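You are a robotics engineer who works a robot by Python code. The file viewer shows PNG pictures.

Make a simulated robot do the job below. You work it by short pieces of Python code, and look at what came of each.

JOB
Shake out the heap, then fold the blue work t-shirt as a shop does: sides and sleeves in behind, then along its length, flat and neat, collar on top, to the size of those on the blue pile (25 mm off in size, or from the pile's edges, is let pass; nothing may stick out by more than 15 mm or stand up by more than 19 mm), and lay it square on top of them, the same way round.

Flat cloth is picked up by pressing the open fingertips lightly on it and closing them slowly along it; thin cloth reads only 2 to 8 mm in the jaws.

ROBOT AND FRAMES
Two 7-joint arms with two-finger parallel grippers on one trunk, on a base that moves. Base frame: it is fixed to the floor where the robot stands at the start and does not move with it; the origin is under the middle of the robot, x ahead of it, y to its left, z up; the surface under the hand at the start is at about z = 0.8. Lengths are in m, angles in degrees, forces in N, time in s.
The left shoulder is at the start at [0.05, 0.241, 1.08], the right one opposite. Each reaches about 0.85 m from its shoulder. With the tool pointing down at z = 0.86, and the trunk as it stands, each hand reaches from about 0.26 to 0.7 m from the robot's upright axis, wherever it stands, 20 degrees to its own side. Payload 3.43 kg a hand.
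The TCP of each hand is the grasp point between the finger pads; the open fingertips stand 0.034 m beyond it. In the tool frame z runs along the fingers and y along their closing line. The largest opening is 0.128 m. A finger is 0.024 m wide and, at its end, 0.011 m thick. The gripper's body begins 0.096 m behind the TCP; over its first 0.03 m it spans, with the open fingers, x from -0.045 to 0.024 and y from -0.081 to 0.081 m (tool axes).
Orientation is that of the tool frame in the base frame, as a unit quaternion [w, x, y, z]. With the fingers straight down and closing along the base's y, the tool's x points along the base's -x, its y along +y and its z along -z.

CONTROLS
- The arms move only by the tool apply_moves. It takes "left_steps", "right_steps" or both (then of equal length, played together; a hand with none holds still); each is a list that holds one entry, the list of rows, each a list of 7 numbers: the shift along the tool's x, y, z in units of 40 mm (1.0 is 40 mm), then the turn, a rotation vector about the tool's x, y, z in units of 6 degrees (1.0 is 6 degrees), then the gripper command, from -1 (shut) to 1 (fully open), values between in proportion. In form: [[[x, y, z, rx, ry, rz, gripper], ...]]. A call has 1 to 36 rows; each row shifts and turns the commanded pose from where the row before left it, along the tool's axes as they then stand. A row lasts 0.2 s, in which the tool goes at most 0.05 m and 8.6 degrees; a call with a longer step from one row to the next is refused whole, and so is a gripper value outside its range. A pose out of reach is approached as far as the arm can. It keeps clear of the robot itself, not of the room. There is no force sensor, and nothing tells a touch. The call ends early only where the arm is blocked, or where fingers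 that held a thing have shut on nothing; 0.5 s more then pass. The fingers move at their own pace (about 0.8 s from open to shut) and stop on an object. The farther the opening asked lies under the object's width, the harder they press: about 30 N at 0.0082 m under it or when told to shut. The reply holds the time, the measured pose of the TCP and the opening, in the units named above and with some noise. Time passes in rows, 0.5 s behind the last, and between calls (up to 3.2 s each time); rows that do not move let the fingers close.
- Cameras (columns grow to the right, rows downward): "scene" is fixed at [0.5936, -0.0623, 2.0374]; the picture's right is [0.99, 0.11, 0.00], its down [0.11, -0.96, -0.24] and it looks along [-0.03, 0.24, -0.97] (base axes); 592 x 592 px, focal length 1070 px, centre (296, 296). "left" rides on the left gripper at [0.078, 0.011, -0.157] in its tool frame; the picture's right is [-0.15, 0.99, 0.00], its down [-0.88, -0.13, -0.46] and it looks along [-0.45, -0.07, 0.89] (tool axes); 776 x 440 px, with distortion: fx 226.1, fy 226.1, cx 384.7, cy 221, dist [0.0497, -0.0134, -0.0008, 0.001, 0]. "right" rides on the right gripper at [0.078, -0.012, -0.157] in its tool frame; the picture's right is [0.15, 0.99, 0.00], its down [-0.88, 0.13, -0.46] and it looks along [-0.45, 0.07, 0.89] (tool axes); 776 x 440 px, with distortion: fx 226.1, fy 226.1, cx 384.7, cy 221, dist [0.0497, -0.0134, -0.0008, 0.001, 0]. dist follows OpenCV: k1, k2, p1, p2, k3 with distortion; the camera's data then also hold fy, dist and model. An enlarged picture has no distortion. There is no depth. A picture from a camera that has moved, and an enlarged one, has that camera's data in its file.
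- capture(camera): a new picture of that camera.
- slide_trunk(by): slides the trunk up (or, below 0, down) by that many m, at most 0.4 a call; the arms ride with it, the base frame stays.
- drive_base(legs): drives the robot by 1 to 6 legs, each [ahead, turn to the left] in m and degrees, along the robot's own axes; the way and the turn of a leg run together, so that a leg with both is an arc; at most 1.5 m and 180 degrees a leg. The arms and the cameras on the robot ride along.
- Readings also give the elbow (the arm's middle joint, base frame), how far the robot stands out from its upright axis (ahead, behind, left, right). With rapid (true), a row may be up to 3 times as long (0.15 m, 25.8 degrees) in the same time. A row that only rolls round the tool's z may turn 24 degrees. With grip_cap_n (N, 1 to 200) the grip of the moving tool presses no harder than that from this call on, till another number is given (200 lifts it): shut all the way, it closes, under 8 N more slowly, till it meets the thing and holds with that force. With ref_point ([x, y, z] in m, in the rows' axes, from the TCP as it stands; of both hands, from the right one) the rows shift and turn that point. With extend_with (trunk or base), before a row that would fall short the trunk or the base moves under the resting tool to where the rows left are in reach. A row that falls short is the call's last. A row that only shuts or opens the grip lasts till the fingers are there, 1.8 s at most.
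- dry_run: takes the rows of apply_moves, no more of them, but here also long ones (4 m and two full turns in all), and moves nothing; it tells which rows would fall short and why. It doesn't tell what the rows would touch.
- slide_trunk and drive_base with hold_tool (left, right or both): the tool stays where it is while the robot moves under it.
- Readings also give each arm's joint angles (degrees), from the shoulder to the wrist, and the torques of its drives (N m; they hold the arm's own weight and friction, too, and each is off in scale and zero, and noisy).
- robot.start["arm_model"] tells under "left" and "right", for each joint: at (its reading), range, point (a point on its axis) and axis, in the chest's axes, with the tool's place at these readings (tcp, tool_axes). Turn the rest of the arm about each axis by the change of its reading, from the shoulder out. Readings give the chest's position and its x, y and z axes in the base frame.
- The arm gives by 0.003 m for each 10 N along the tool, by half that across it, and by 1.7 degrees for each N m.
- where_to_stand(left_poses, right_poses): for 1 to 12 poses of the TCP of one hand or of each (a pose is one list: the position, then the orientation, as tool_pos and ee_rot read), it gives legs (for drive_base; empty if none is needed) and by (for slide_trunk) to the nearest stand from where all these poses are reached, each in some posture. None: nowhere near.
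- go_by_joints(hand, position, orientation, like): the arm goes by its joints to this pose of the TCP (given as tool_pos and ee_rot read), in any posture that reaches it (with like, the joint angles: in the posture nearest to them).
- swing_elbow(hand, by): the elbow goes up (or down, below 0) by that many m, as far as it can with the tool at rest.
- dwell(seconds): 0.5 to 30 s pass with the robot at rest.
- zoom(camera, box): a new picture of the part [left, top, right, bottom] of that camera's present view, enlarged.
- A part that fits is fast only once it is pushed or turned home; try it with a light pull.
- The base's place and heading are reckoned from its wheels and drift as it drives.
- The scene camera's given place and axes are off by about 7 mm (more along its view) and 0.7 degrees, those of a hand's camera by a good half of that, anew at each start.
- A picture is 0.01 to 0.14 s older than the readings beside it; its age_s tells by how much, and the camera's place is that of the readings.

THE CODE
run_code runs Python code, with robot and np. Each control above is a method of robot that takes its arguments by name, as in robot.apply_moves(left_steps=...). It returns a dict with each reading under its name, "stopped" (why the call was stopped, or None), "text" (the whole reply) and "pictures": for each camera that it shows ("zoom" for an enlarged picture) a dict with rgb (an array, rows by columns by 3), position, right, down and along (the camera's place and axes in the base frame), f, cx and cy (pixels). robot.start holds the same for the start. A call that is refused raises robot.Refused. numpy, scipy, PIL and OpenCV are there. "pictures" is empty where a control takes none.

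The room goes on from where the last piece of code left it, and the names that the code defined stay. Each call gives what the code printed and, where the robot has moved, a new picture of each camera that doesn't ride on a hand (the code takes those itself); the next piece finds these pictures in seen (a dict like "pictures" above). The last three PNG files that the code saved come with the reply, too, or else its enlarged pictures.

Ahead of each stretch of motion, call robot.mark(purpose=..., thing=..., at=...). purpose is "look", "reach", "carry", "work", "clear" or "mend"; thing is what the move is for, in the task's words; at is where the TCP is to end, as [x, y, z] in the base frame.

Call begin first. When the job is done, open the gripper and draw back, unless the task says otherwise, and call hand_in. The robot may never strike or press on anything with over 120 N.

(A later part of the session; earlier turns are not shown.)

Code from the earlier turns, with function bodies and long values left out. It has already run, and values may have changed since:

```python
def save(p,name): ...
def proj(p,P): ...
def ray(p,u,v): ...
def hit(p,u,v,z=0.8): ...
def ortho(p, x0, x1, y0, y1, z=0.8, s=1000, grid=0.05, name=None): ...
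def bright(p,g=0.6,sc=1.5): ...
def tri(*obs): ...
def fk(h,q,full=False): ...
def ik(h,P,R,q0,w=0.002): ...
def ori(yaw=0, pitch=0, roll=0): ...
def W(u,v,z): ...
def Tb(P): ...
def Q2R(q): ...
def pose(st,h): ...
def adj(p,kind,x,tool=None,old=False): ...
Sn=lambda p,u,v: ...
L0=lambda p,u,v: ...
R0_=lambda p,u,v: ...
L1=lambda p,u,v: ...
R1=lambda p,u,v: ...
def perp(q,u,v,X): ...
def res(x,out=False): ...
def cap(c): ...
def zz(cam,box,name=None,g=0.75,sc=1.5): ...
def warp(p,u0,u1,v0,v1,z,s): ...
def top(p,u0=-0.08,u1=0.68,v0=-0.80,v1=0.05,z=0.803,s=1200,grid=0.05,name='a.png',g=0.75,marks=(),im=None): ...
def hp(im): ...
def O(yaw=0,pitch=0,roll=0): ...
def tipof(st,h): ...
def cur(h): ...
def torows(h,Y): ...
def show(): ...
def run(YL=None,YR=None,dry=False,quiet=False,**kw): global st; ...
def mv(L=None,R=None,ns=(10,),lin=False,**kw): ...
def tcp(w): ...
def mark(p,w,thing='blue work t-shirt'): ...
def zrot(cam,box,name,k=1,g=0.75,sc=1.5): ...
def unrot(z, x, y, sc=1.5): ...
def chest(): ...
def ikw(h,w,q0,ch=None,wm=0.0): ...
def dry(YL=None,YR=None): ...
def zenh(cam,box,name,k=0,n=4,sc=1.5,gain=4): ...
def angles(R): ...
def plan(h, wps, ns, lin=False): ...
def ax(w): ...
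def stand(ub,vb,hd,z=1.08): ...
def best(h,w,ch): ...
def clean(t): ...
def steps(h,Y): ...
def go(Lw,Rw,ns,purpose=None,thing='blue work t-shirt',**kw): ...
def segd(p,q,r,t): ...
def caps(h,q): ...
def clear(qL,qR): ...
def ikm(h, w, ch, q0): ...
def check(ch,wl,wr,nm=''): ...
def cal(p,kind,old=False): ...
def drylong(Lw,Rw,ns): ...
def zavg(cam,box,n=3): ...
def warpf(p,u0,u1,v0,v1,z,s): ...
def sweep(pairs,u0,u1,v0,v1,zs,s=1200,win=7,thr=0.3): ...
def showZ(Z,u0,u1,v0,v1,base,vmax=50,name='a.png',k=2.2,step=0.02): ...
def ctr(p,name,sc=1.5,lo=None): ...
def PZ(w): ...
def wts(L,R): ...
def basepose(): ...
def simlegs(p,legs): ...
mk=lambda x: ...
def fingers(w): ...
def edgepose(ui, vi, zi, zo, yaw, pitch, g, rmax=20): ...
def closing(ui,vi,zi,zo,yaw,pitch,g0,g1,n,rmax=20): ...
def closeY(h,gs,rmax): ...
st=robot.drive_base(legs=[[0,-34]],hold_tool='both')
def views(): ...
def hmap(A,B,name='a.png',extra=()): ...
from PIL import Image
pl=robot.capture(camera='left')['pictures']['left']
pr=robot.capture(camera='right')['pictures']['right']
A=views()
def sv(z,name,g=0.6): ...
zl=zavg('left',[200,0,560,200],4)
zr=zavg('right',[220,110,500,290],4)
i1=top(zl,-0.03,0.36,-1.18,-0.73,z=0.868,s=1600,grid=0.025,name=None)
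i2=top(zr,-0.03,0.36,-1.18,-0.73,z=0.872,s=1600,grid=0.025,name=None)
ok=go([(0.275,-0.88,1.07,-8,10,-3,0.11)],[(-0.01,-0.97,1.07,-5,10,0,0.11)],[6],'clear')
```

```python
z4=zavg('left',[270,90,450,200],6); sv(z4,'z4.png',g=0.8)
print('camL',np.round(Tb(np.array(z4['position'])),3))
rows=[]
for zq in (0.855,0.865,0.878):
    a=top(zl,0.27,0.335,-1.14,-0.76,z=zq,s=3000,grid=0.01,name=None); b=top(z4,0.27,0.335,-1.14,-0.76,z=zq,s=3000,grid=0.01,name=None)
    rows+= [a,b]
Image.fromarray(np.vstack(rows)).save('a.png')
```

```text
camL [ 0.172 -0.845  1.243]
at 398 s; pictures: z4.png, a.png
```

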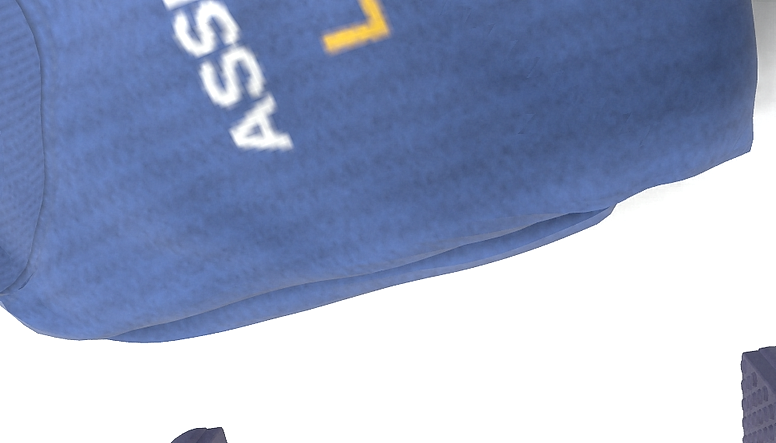

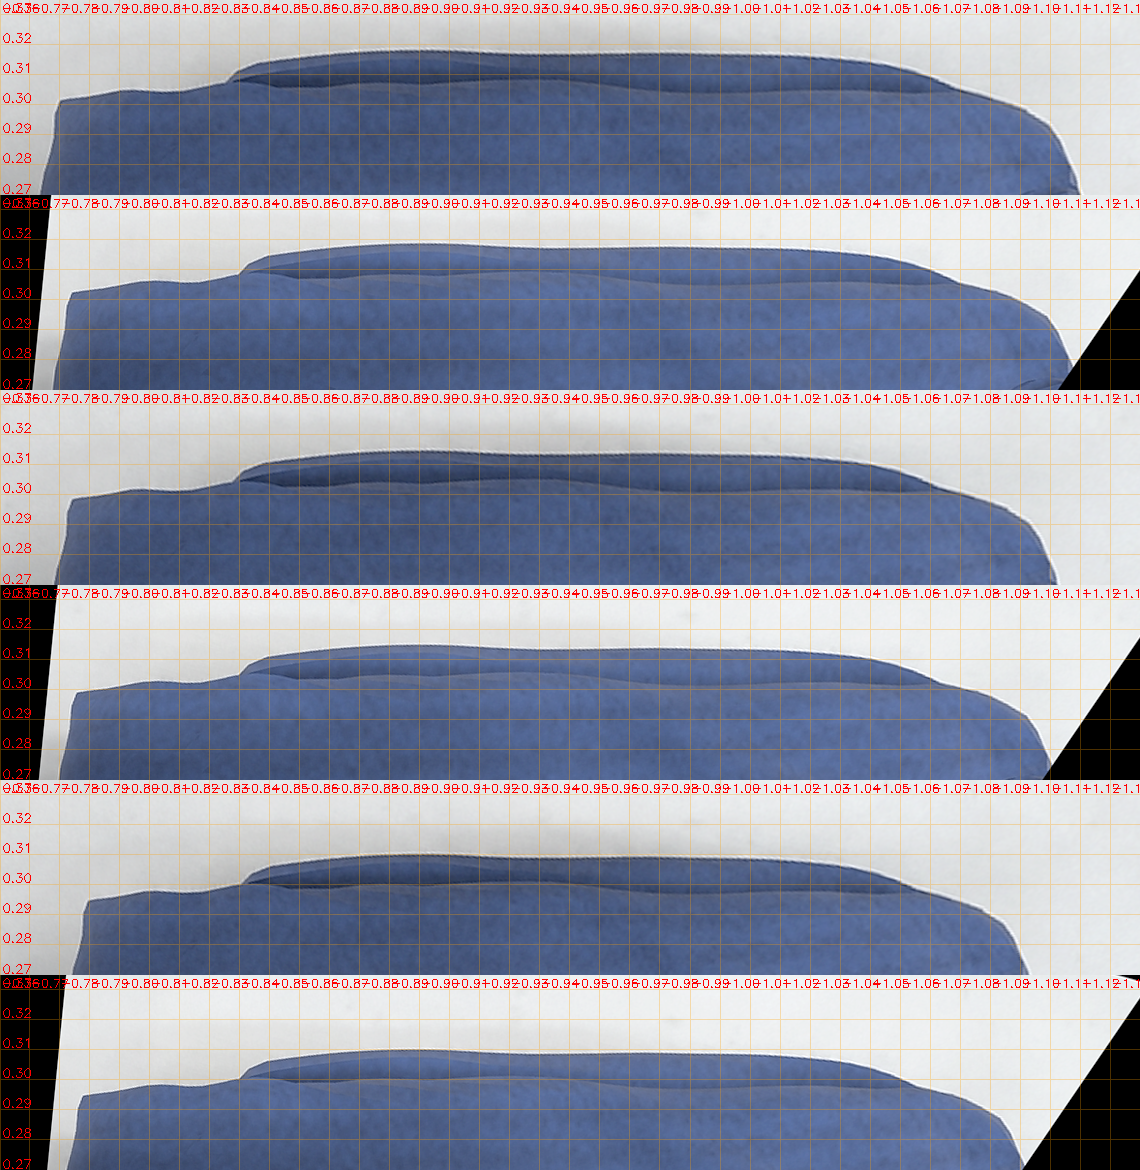

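```python
z5=zavg('right',[305,125,485,185],6); sv(z5,'z5.png',g=0.8)
print('camR',np.round(Tb(np.array(z5['position'])),3))
rows=[]
for zq in (0.853,0.865,0.878):
    a=top(zr,0.0,0.065,-1.14,-0.76,z=zq,s=3000,grid=0.01,name=None); b=top(z5,0.0,0.065,-1.14,-0.76,z=zq,s=3000,grid=0.01,name=None)
    rows+= [a,b]
Image.fromarray(np.vstack(rows)).save('a.png')
for pit in (0,-5,5):
    YL=plan('left',[(0.338,-0.945,0.90,0,pit,0,0.11),(0.338,-0.945,0.855,0,pit,0,0.11),(0.312,-0.945,0.855,0,pit,0,0.11)],[6,3,5])
    print(pit,clean(dry(YL,None)))
```

```text
camR [-0.117 -0.972  1.241]
0 every row is in reach
-5 left hand would fall short: row 5, 6 (row 5: joint 4 at its end; short by 0.005 m and 0.0 degrees; ; )
5 every row is in reach
at 398 s; pictures: scene, z5.png, a.png
```

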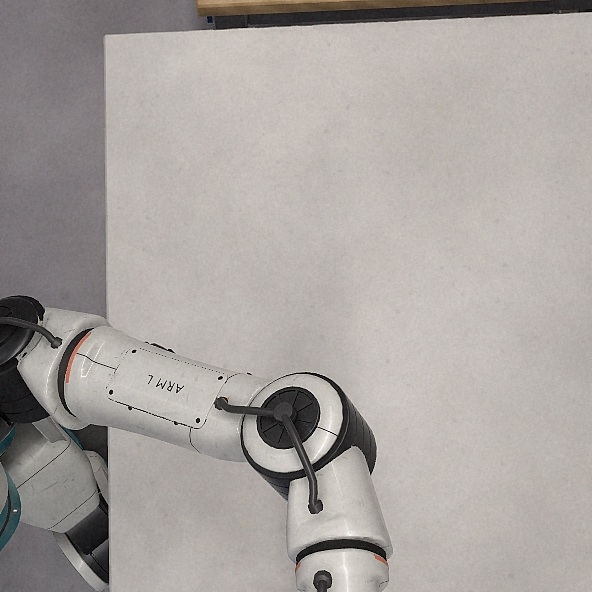

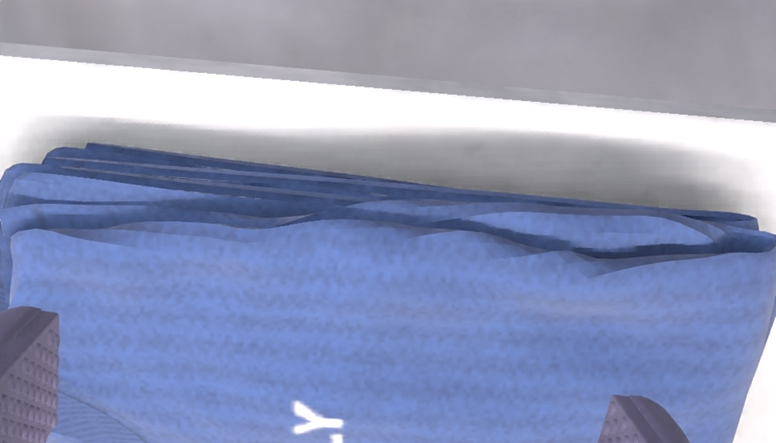

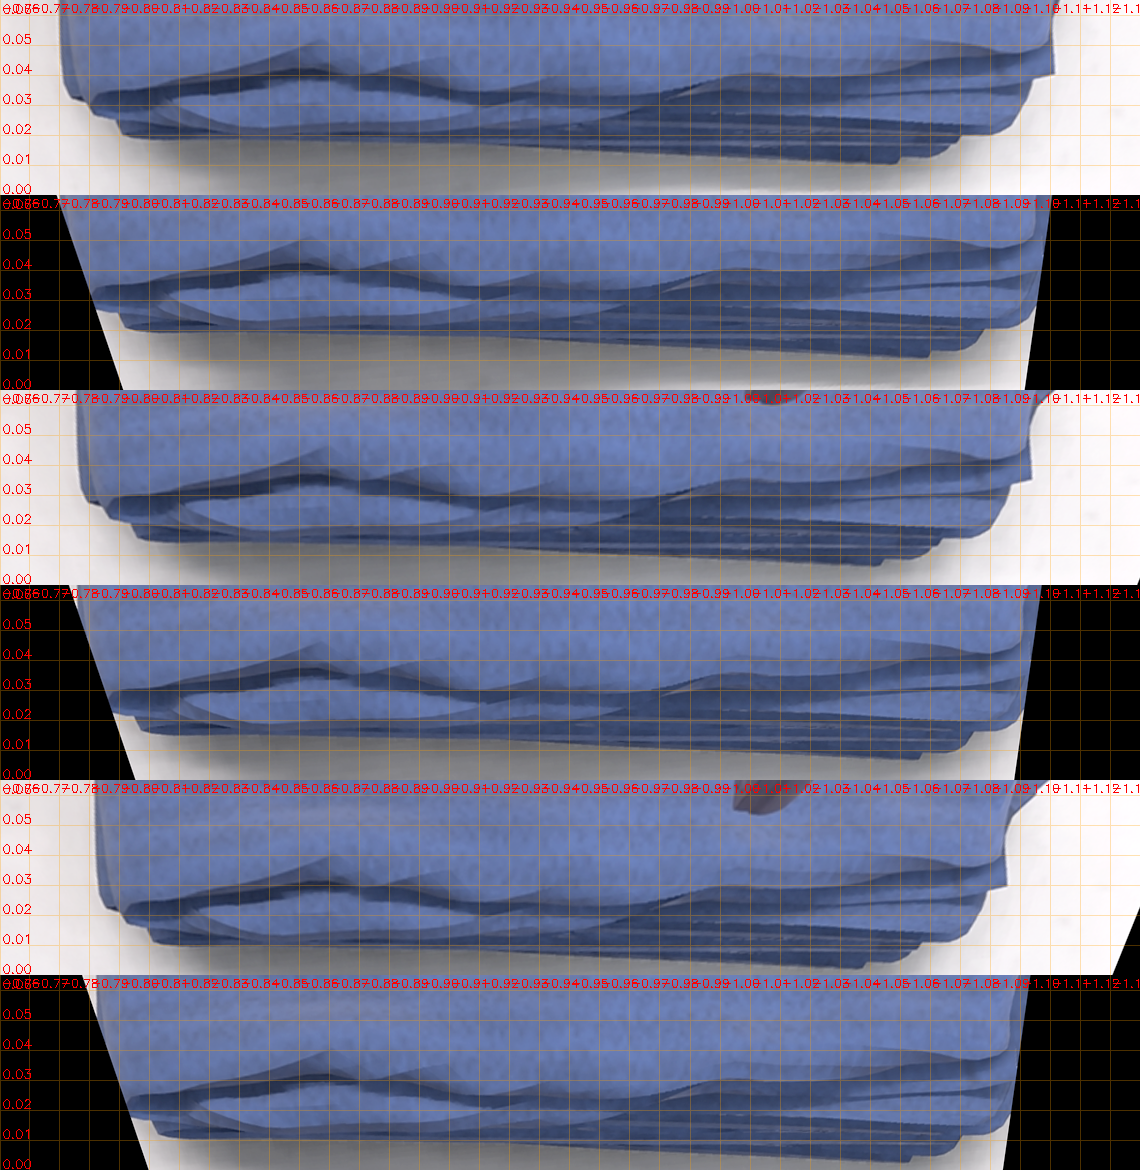

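```python
ok=go([(0.338,-0.945,0.92,0,2,0,0.11),(0.338,-0.945,0.8565,0,0,0,0.11)],
      [(-0.010,-0.885,0.92,0,2,0,0.11),(-0.010,-0.885,0.8575,0,0,0,0.11)],[6,4],'reach')
show()
if ok:
    l0=zavg('left',[230,100,560,290],3); r0=zavg('right',[200,120,560,320],3); sv(l0,'zl.png',0.8); sv(r0,'zr.png',0.8)
    print(np.round(Tb(np.array(l0['position'])),3),np.round(Tb(np.array(r0['position'])),3))
    a=top(l0,0.27,0.36,-1.14,-0.76,z=0.865,s=3000,grid=0.01,name=None); b=top(r0,-0.03,0.065,-1.14,-0.76,z=0.865,s=3000,grid=0.01,name=None)
    Image.fromarray(np.vstack([a,b])).save('a.png')
```

```text
[(np.float64(0.04), np.float64(2.7)), (np.float64(0.039), np.float64(2.2))] every row is in reach
left tip [ 0.3371 -0.9448  0.8571] ang [-0.1 -0.1  0.1] gap 0.1098 err [-0.8 -0.1  0.6] q [97.2, 16.5, -100.9, 28.6, 101.1, -92.0, 66.0] tq [25.63, -0.9, 3.63, -1.54, 0.06, -0.01, 0.05]
right tip [-0.0105 -0.8849  0.8574] ang [0.1 0.4 0.1] gap 0.1102 err [-0.7 -0.  -0.1] q [104.4, 10.0, -97.2, 96.3, -76.4, 83.7, -149.9] tq [13.71, 1.47, 6.47, -1.21, -0.1, -0.01, -0.07]
t 400.1 chest [0.137, -0.0325, 1.0798] stopped None
left tip [ 0.3371 -0.9448  0.8571] ang [-0.1 -0.1  0.1] gap 0.1098 err [-0.8 -0.1  0.6] q [97.2, 16.5, -100.9, 28.6, 101.1, -92.0, 66.0] tq [25.63, -0.9, 3.63, -1.54, 0.06, -0.01, 0.05]
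right tip [-0.0105 -0.8849  0.8574] ang [0.1 0.4 0.1] gap 0.1102 err [-0.7 -0.  -0.1] q [104.4, 10.0, -97.2, 96.3, -76.4, 83.7, -149.9] tq [13.71, 1.47, 6.47, -1.21, -0.1, -0.01, -0.07]
t 400.1 chest [0.137, -0.0325, 1.0798] stopped None
[ 0.262 -0.933  1.046] [-0.084 -0.896  1.044]
at 400 s; pictures: scene, zl.png, zr.png, a.png
```

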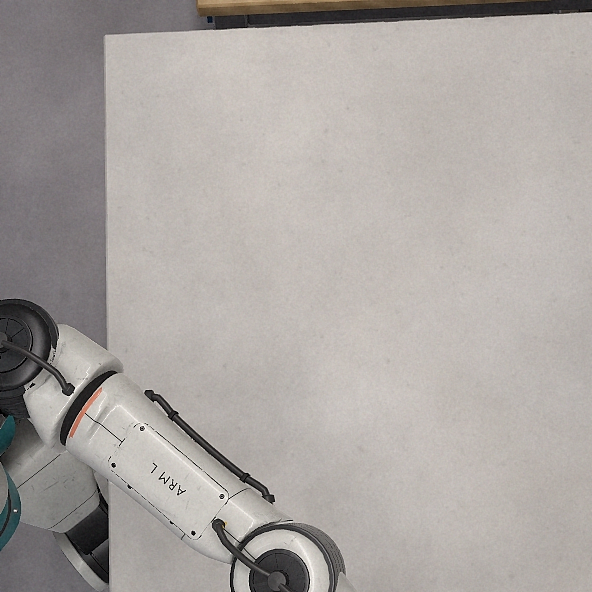

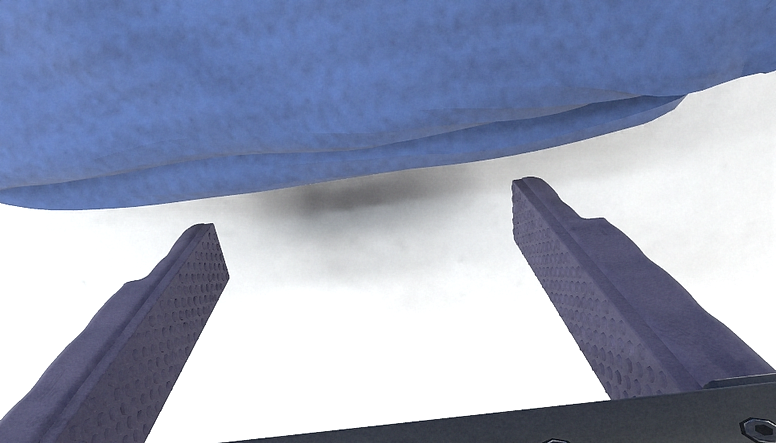

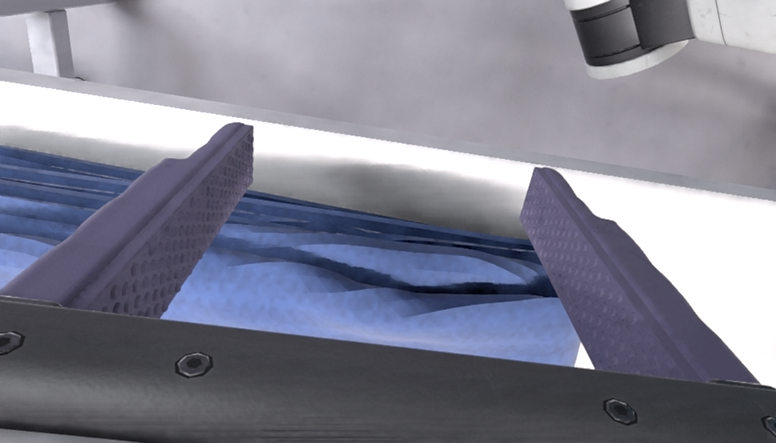

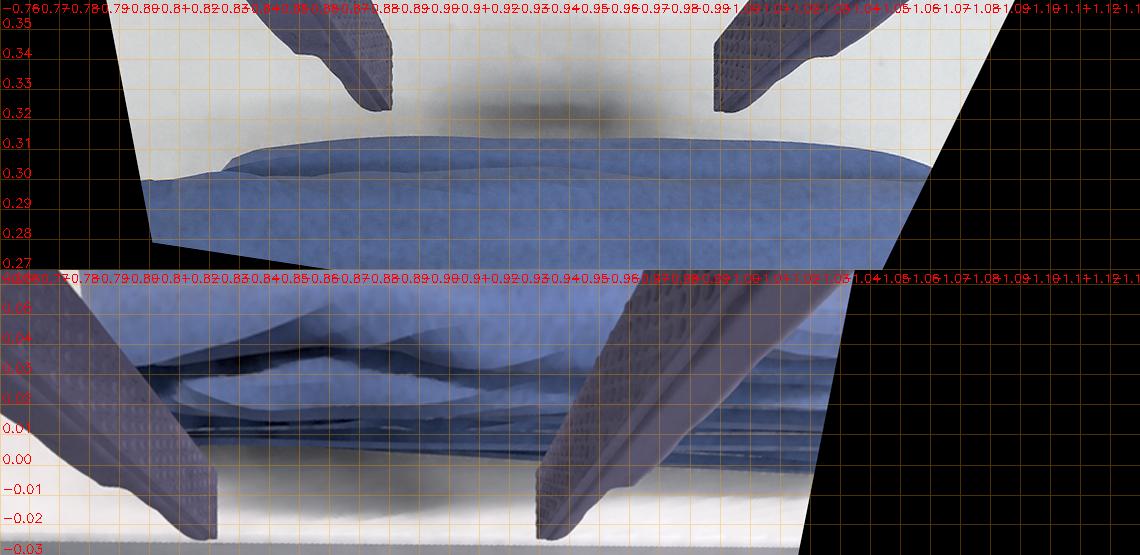

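```python
ok=go([(0.327,-0.945,0.8565,0,0,0,0.11),(0.312,-0.945,0.8570,0,0,0,0.11)],
      [(0.0085,-0.885,0.8575,0,0,0,0.11),(0.0095,-0.885,0.8575,0,0,0,0.11)],[3,5],'work')
if ok:
    l1=zavg('left',[200,80,580,300],3); r1=zavg('right',[200,120,560,320],3); sv(l1,'zl.png',0.8); sv(r1,'zr.png',0.8)
    a=top(l1,0.27,0.36,-1.14,-0.76,z=0.865,s=3000,grid=0.01,name=None); b=top(r1,-0.03,0.065,-1.14,-0.76,z=0.865,s=3000,grid=0.01,name=None)
    Image.fromarray(np.vstack([a,b])).save('a.png')
```

```text
[(np.float64(0.005), np.float64(0.0)), (np.float64(0.009), np.float64(0.0))] every row is in reach
left tip [ 0.3115 -0.9448  0.8584] ang [-0.1  0.   0.1] gap 0.1098 err [-0.5  0.1  1.4] q [98.3, 20.6, -100.4, 41.1, 100.6, -91.1, 74.3] tq [24.15, -0.91, 4.71, -1.1, 0.2, -0.07, 0.01]
right tip [ 0.0093 -0.8843  0.857 ] ang [0.1 0.4 0.1] gap 0.1102 err [-0.5  0.5 -0.5] q [103.8, 6.8, -97.1, 91.2, -76.4, 84.2, -151.7] tq [13.23, 1.2, 6.99, -1.65, -0.01, 0.01, -0.12]
t 402.0 chest [0.137, -0.0323, 1.0797] stopped None
at 402 s; pictures: scene, zl.png, zr.png, a.png
```

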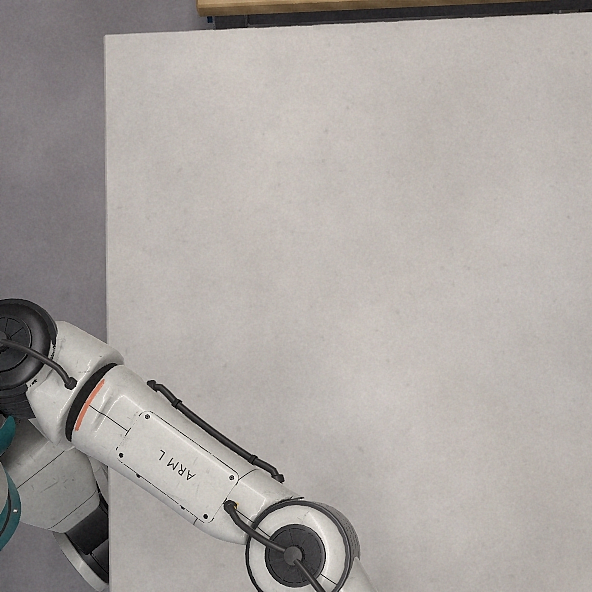

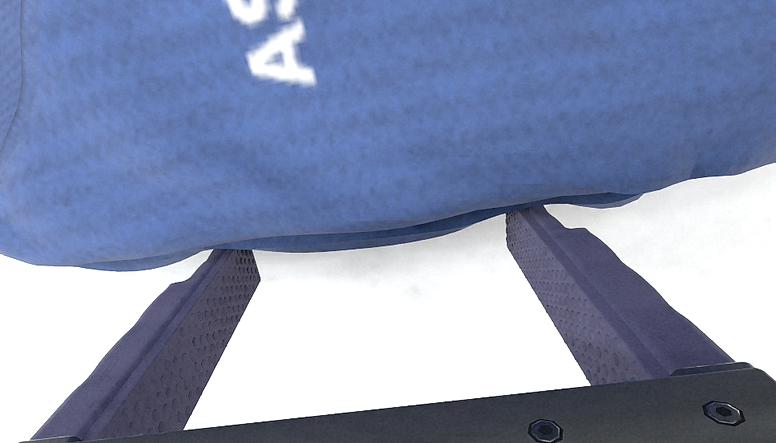

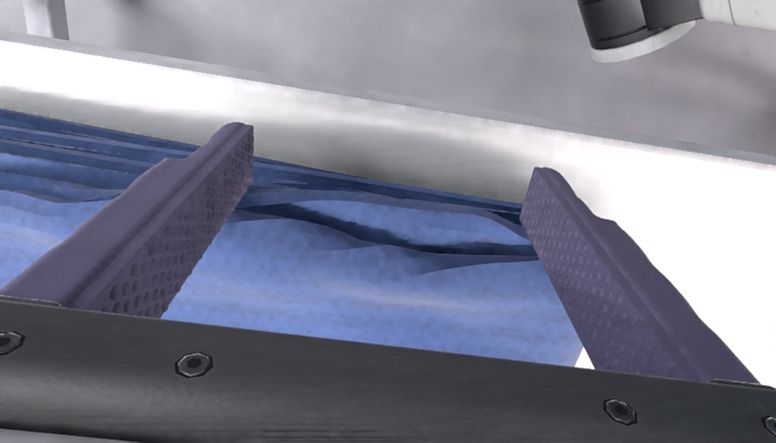

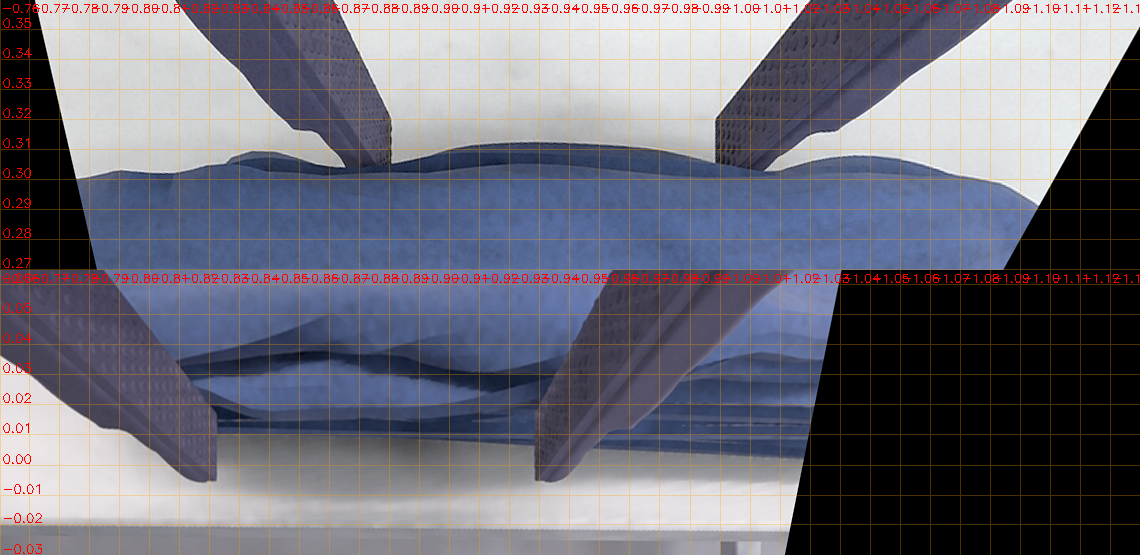

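```python
ok=go([(0.332,-0.946,0.8565,0,0,0,0.11),(0.333,-0.985,0.8565,0,0,0,0.096)],None,[3,3],'work')
if ok:
    l2=zavg('left',[200,80,620,320],3); r2=zavg('right',[200,120,560,320],3); sv(l2,'zl.png',0.8)
    a=top(l2,0.27,0.36,-1.14,-0.76,z=0.865,s=3000,grid=0.01,name=None); b=top(r2,-0.03,0.065,-1.14,-0.76,z=0.865,s=3000,grid=0.01,name=None)
    a0=top(l0,0.27,0.36,-1.14,-0.76,z=0.865,s=3000,grid=0.01,name=None)
    Image.fromarray(np.vstack([a0,a,b])).save('a.png')
```

```text
[(np.float64(0.019), np.float64(0.0))] left hand would fall short: row 5, 6 (row 5: the arm is stretched; short by 0.013 m and 0.0 degrees; no clear posture reaches the last pose from here; it does with the base 0.1 m ahead and 0.0 to the left; it does with the tool turned by [-30.0, -5.0, 0.0] degrees about the base axes; )
NOT RUN
at 402 s; pictures: scene
```

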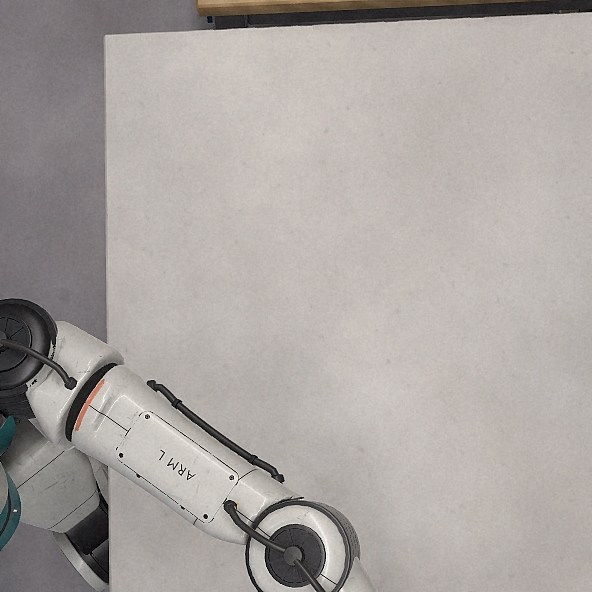

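```python
ok=go([(0.332,-0.945,0.8565,0,0,0,0.11)],None,[3],'work')
if ok:
    l2=zavg('left',[200,80,620,320],3); r2=zavg('right',[200,120,560,320],3); sv(l2,'zl.png',0.8)
    a=top(l2,0.27,0.36,-1.14,-0.76,z=0.865,s=3000,grid=0.01,name=None); b=top(r2,-0.03,0.065,-1.14,-0.76,z=0.865,s=3000,grid=0.01,name=None)
    a0=top(l0,0.27,0.36,-1.14,-0.76,z=0.865,s=3000,grid=0.01,name=None)
    Image.fromarray(np.vstack([a0,a,b])).save('a.png')
```

```text
[(np.float64(0.008), np.float64(0.0))] every row is in reach
left tip [ 0.3305 -0.9449  0.8581] ang [-0.2 -0.1  0.1] gap 0.1098 err [-1.4 -0.2  1.6] q [97.3, 17.8, -100.0, 32.0, 100.3, -92.0, 68.1] tq [25.06, -0.78, 3.55, -0.9, -0.06, 0.06, 0.09]
right tip [ 0.0091 -0.8846  0.8571] ang [0.1 0.4 0.1] gap 0.1102 err [-0.6  0.2 -0.4] q [103.8, 6.8, -97.1, 91.2, -76.4, 84.2, -151.6] tq [13.91, 0.95, 6.87, -1.27, -0.01, 0.09, -0.17]
t 403.0 chest [0.1369, -0.0325, 1.0797] stopped None
at 403 s; pictures: scene, zl.png, a.png
```

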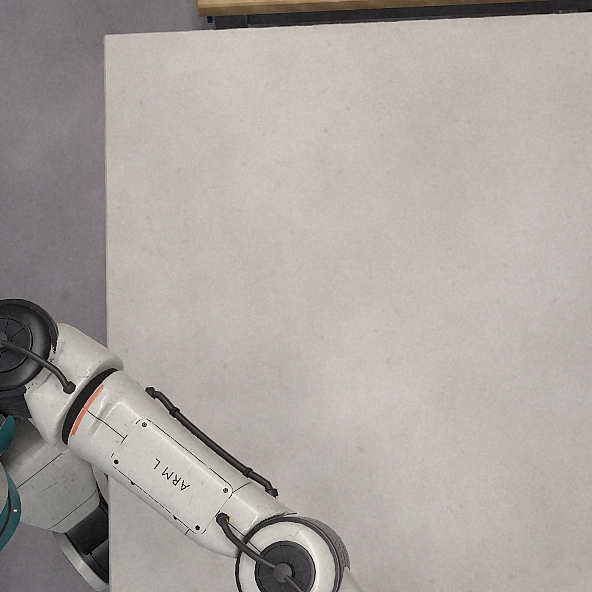

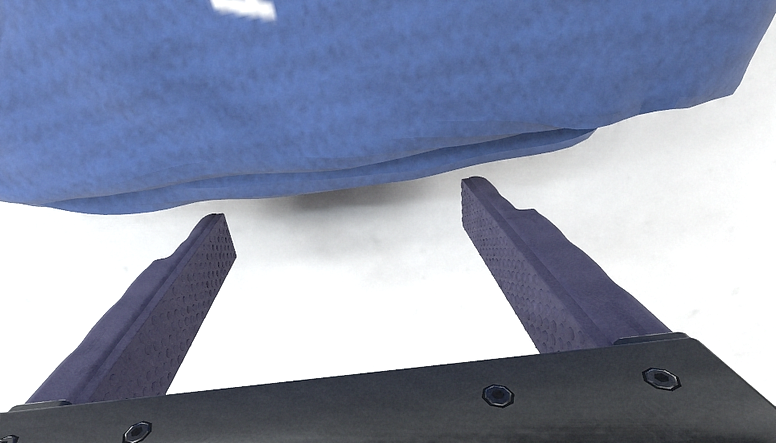

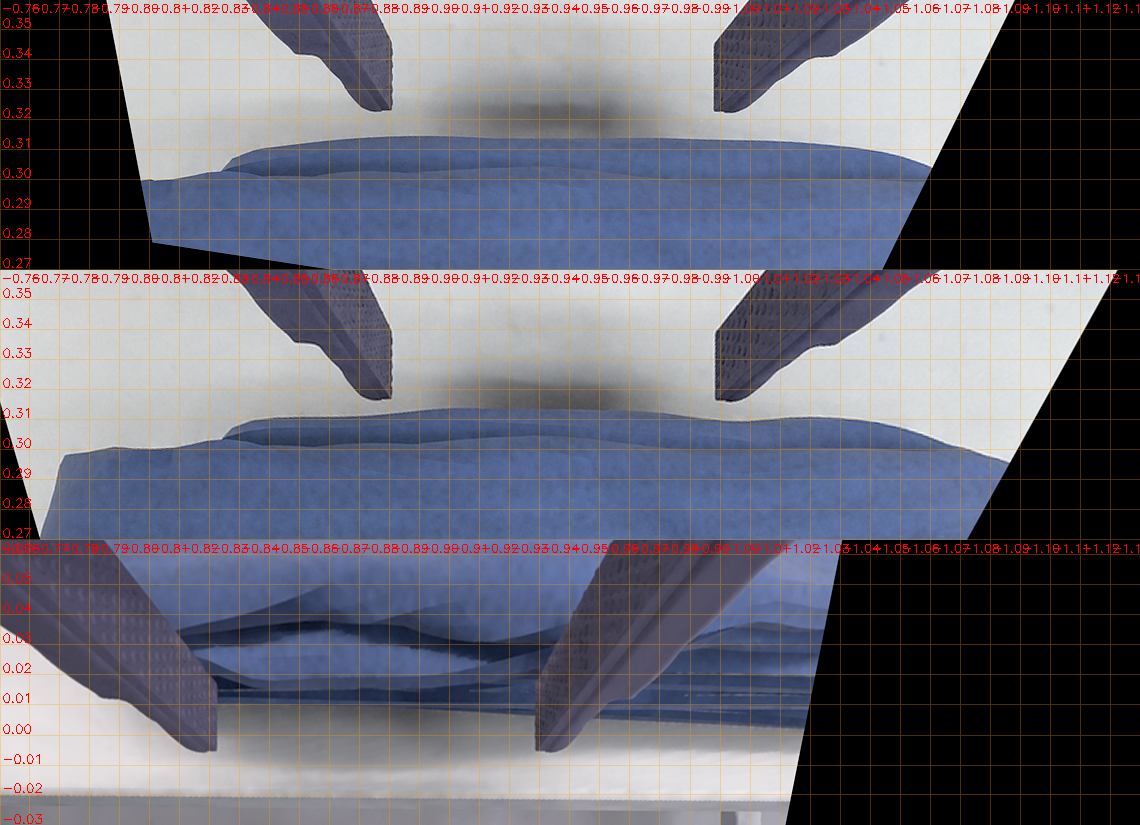

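```python
ok=go([(0.334,-0.938,0.8560,0,0,0,0.036)],None,[4],'work')
print('gap',st['left_finger_gap'])
if ok and abs(st['left_finger_gap']-0.036)<0.005:
    ok=go([(0.309,-0.938,0.8568,0,0,0,0.036)],None,[6],'work')
    l3=zavg('left',[200,80,620,320],3); r3=zavg('right',[200,120,560,320],3); sv(l3,'zl.png',0.8)
    a=top(l3,0.27,0.36,-1.14,-0.76,z=0.865,s=3000,grid=0.01,name=None); b=top(r3,-0.03,0.065,-1.14,-0.76,z=0.865,s=3000,grid=0.01,name=None)
    Image.fromarray(np.vstack([a,b])).save('a.png')
```

```text
[(np.float64(0.002), np.float64(0.0))] every row is in reach
left tip [ 0.333  -0.9381  0.858 ] ang [-0.1  0.   0.1] gap 0.036 err [-0.9 -0.3  2. ] q [97.6, 19.9, -99.9, 35.3, 100.0, -91.8, 69.3] tq [25.14, -0.84, 4.15, -1.31, 0.06, 0.05, 0.04]
right tip [ 0.0092 -0.8844  0.857 ] ang [0.1 0.4 0.1] gap 0.1102 err [-0.6  0.4 -0.5] q [103.8, 6.8, -97.0, 91.2, -76.4, 84.2, -151.7] tq [13.84, 0.88, 6.63, -1.72, 0.0, 0.11, -0.18]
t 404.1 chest [0.1369, -0.0323, 1.0797] stopped None
gap 0.036
[(np.float64(0.005), np.float64(0.0))] every row is in reach
left tip [ 0.3086 -0.9382  0.8586] ang [-0.1  0.   0.1] gap 0.036 err [-0.4 -0.4  1.8] q [98.4, 22.9, -99.3, 45.3, 99.7, -91.3, 76.3] tq [24.26, -1.28, 5.46, -1.58, 0.16, -0.14, -0.04]
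right tip [ 0.0091 -0.8845  0.857 ] ang [0.1 0.4 0.1] gap 0.1102 err [-0.6  0.3 -0.5] q [103.8, 6.8, -97.0, 91.2, -76.4, 84.2, -151.7] tq [13.91, 1.25, 6.61, -1.17, -0.01, 0.06, -0.08]
t 405.6 chest [0.1369, -0.0324, 1.0797] stopped None
at 406 s; pictures: scene, zl.png, a.png
```

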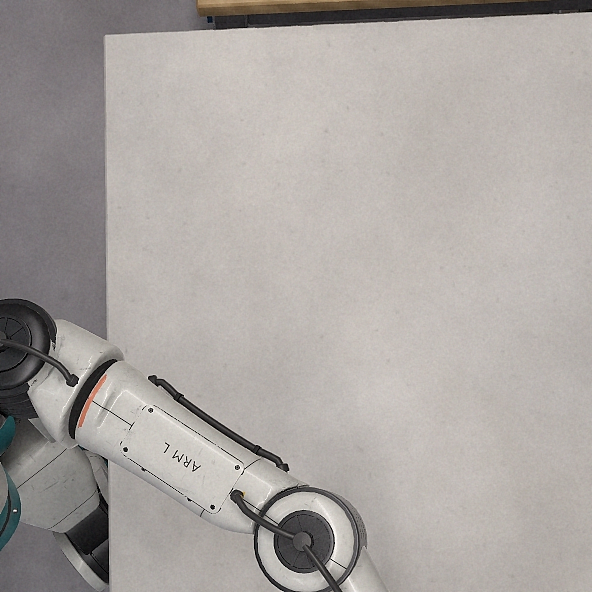

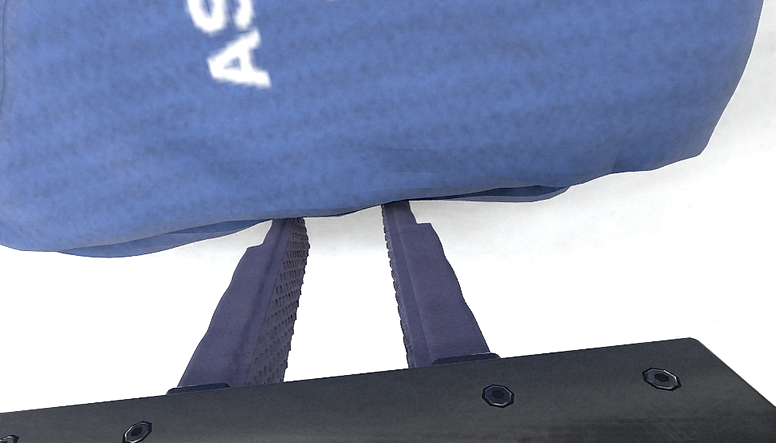

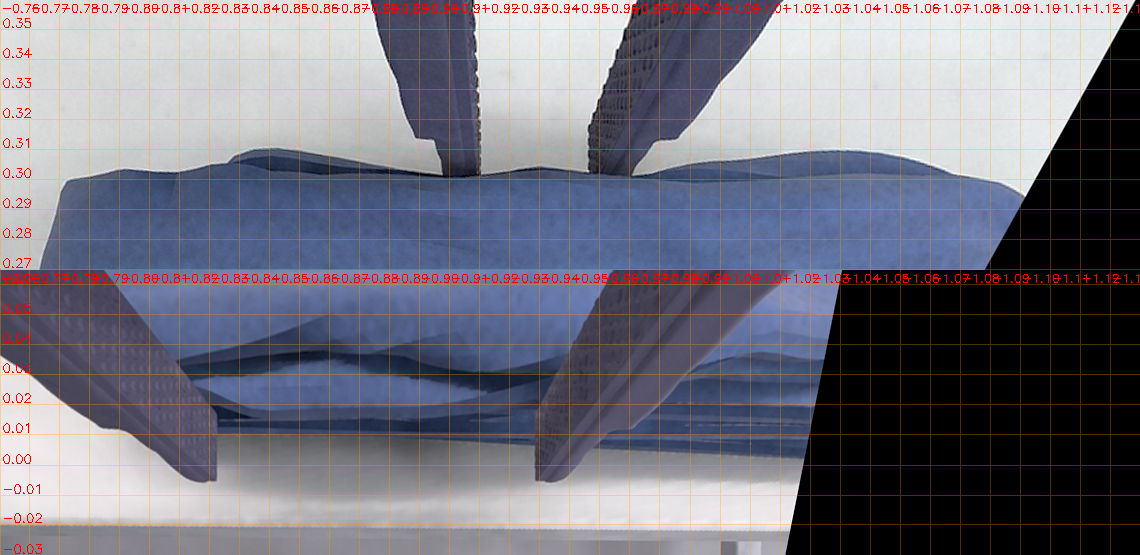

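```python
ok=go([(0.334,-0.938,0.858,0,0,0,0.036),(0.335,-0.935,0.91,0,3,0,0.036),(0.32,-0.93,0.99,-4,8,0,0.11)],
      [(-0.010,-0.885,0.858,0,0,0,0.11),(-0.012,-0.888,0.91,0,3,0,0.11),(0.01,-0.90,0.98,-3,8,0,0.11)],[3,3,4],'clear')
if ok:
    A2=views(); l4=zavg('left',[230,30,560,220],4); r4=zavg('right',[220,110,520,300],4); sv(l4,'zl.png',0.8); sv(r4,'zr.png',0.8)
    print(np.round(Tb(np.array(l4['position'])),3),np.round(Tb(np.array(r4['position'])),3))
    a0=top(zl,0.27,0.335,-1.14,-0.76,z=0.865,s=3000,grid=0.01,name=None); a=top(l4,0.27,0.335,-1.14,-0.76,z=0.865,s=3000,grid=0.01,name=None)
    b0=top(zr,0.0,0.065,-1.14,-0.76,z=0.865,s=3000,grid=0.01,name=None); b=top(r4,0.0,0.065,-1.14,-0.76,z=0.865,s=3000,grid=0.01,name=None)
    Image.fromarray(np.vstack([a0,a,b0,b])).save('a.png')
```

```text
[(np.float64(0.027), np.float64(2.1)), (np.float64(0.024), np.float64(1.9))] every row is in reach
left tip [ 0.3195 -0.9302  0.9911] ang [-3.9  7.8 -0.1] gap 0.1098 err [-0.3 -0.2  1.1] q [111.4, 20.9, -99.1, 44.2, 97.3, -100.9, 72.4] tq [23.39, -1.62, 4.67, -1.88, -0.05, -0.03, 0.02]
right tip [ 0.0092 -0.8997  0.9803] ang [-2.6  7.8  0.2] gap 0.1102 err [-0.7 -0.   0.3] q [113.8, 12.8, -87.6, 91.1, -70.0, 89.9, -151.8] tq [13.68, 1.2, 6.64, -2.23, -0.17, -0.03, -0.11]
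t 408.1 chest [0.137, -0.0324, 1.0793] stopped None
[ 0.221 -0.911  1.167] [-0.089 -0.906  1.156]
at 408 s; pictures: scene, zl.png, zr.png, a.png
```

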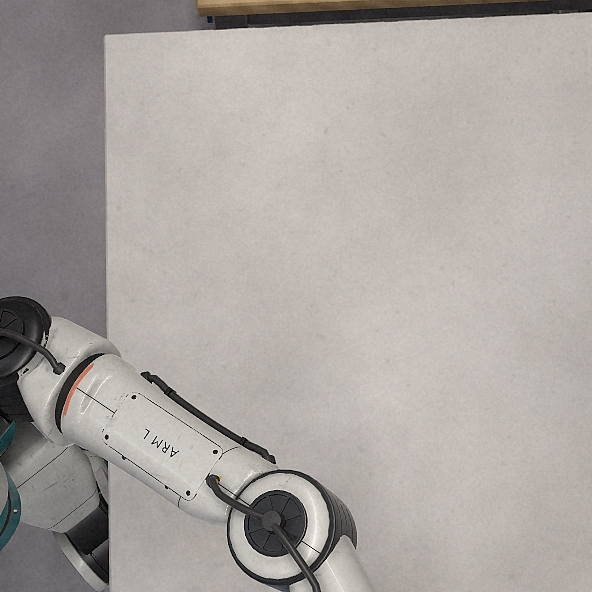

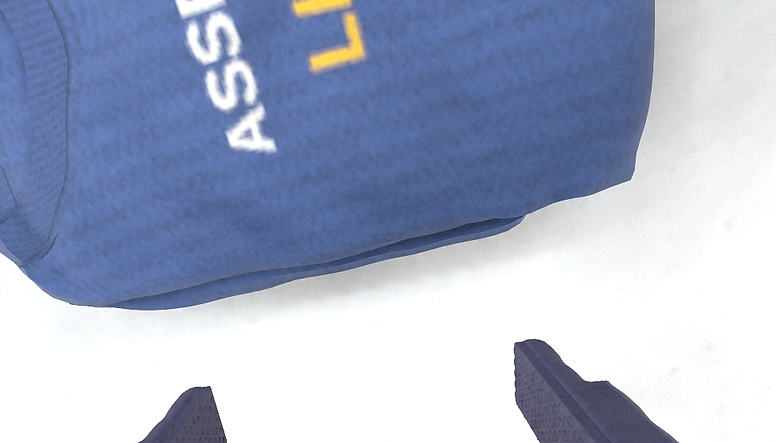

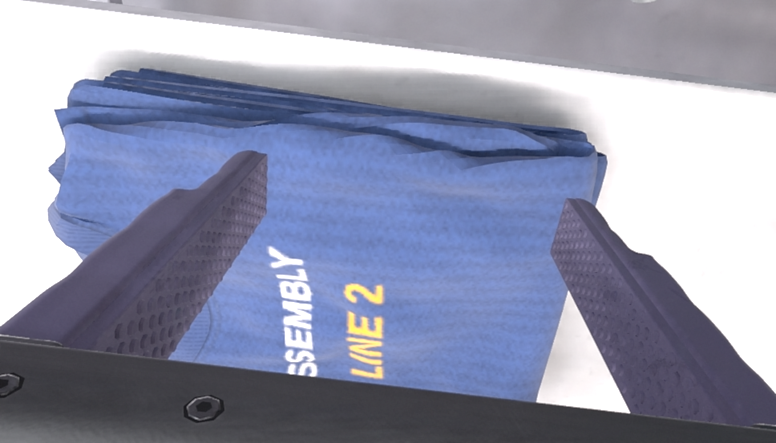

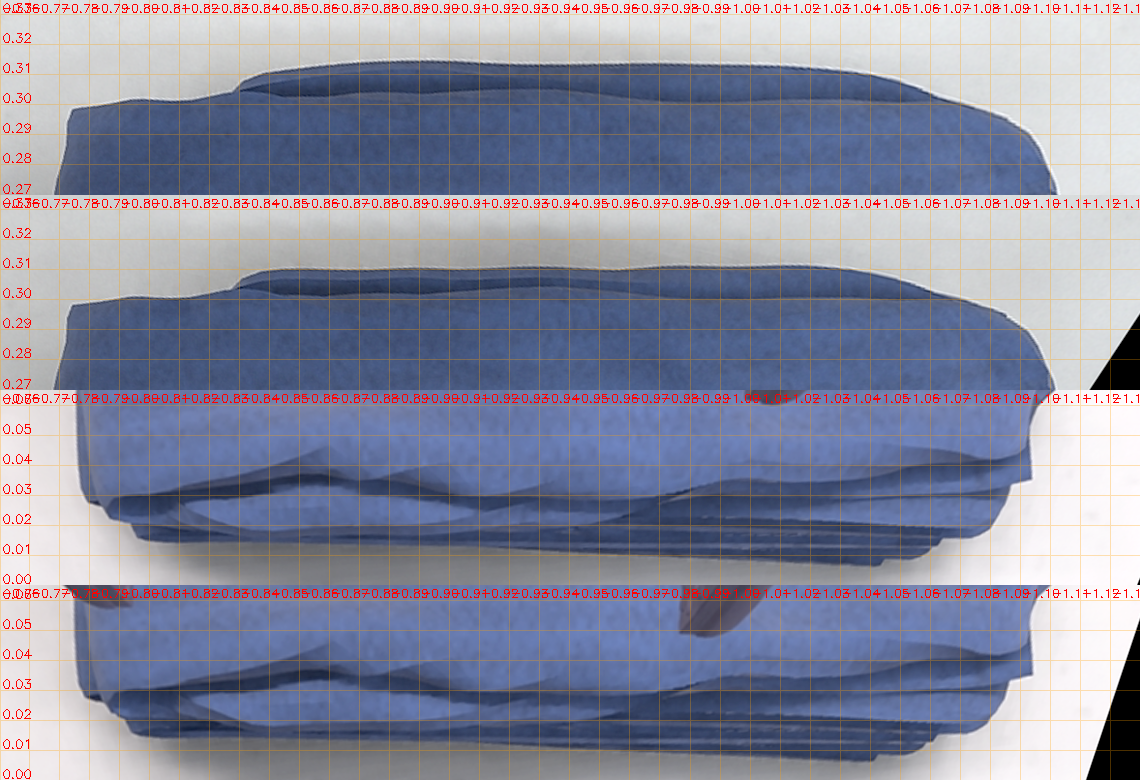

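```python
ok=go([(0.26,-0.86,1.06,-8,10,-3,0.11)],[(0.0,-0.98,1.06,-5,10,0,0.11)],[5],'clear')
if ok:
    B2=views(); Z=hmap(A2,B2,name='h.png')
    z2=zavg('left',[170,0,560,260],4); sv(z2,'zl.png',g=0.8)
    z3=zavg('right',[250,100,560,300],4); sv(z3,'zr.png',g=0.8)
```

```text
[(np.float64(0.029), np.float64(1.3)), (np.float64(0.028), np.float64(0.7))] every row is in reach
left tip [ 0.2598 -0.8602  1.0611] ang [-8.  10.1 -3. ] gap 0.1098 err [-0.2 -0.2  1.1] q [123.2, 35.9, -96.4, 75.8, 102.9, -105.6, 86.0] tq [19.38, -2.15, 6.25, -2.23, -0.17, 0.16, 0.07]
right tip [-8.0000e-04 -9.7950e-01  1.0603e+00] ang [-4.9  9.8  0.1] gap 0.1102 err [-0.7  0.4  0.3] q [119.1, 16.5, -85.9, 76.5, -67.3, 98.1, -165.1] tq [14.13, 0.23, 5.61, -2.08, -0.16, -0.22, -0.06]
t 409.6 chest [0.1371, -0.0325, 1.079] stopped None
at 410 s; pictures: scene, h.png, zl.png, zr.png
```

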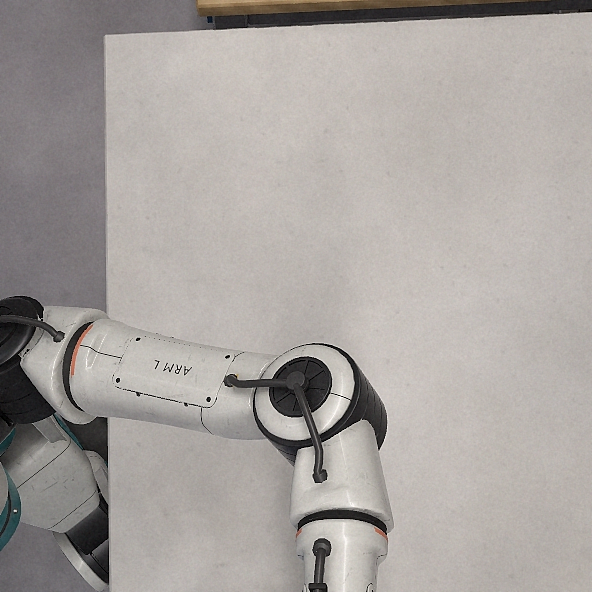

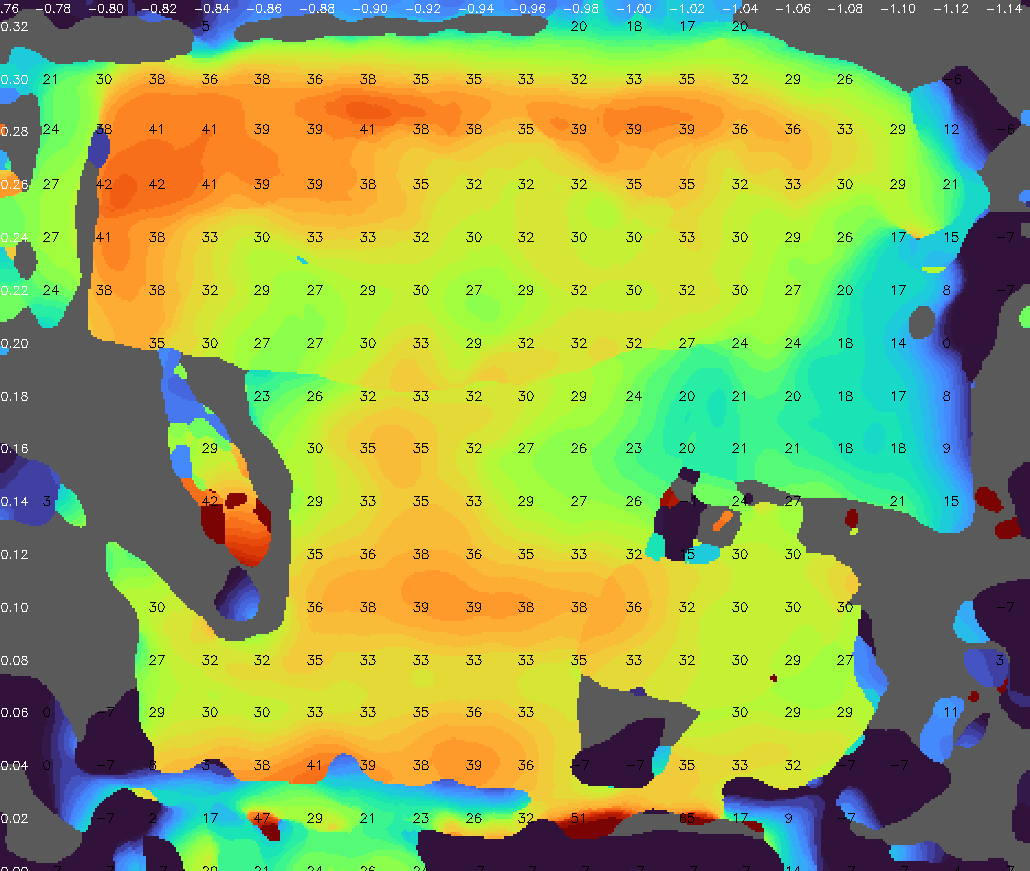

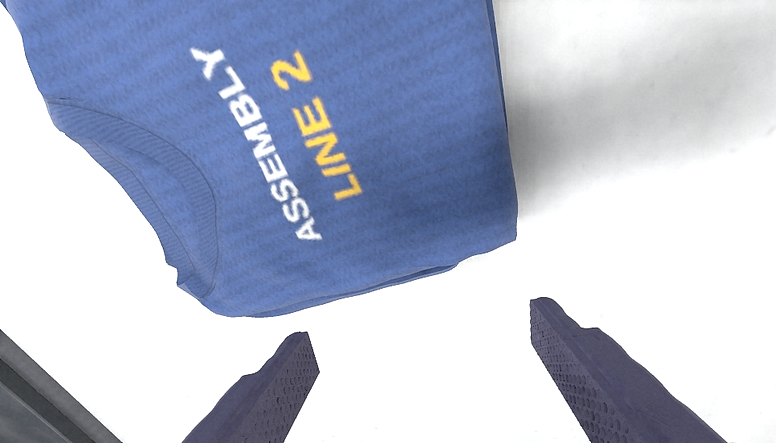

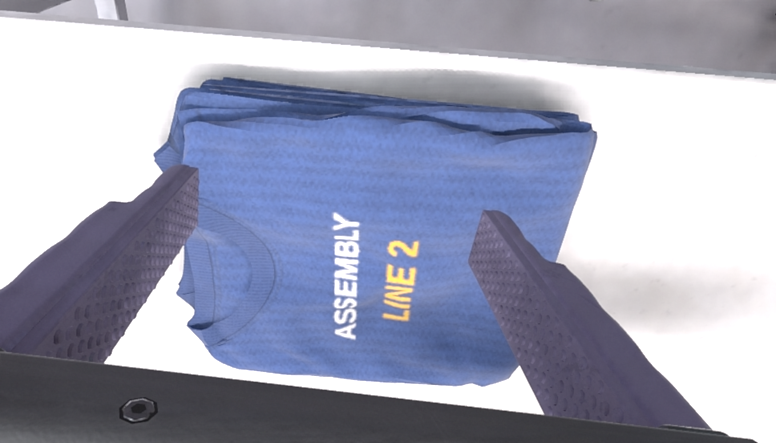

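Request:
hand_in()

```text
Handed in.
```

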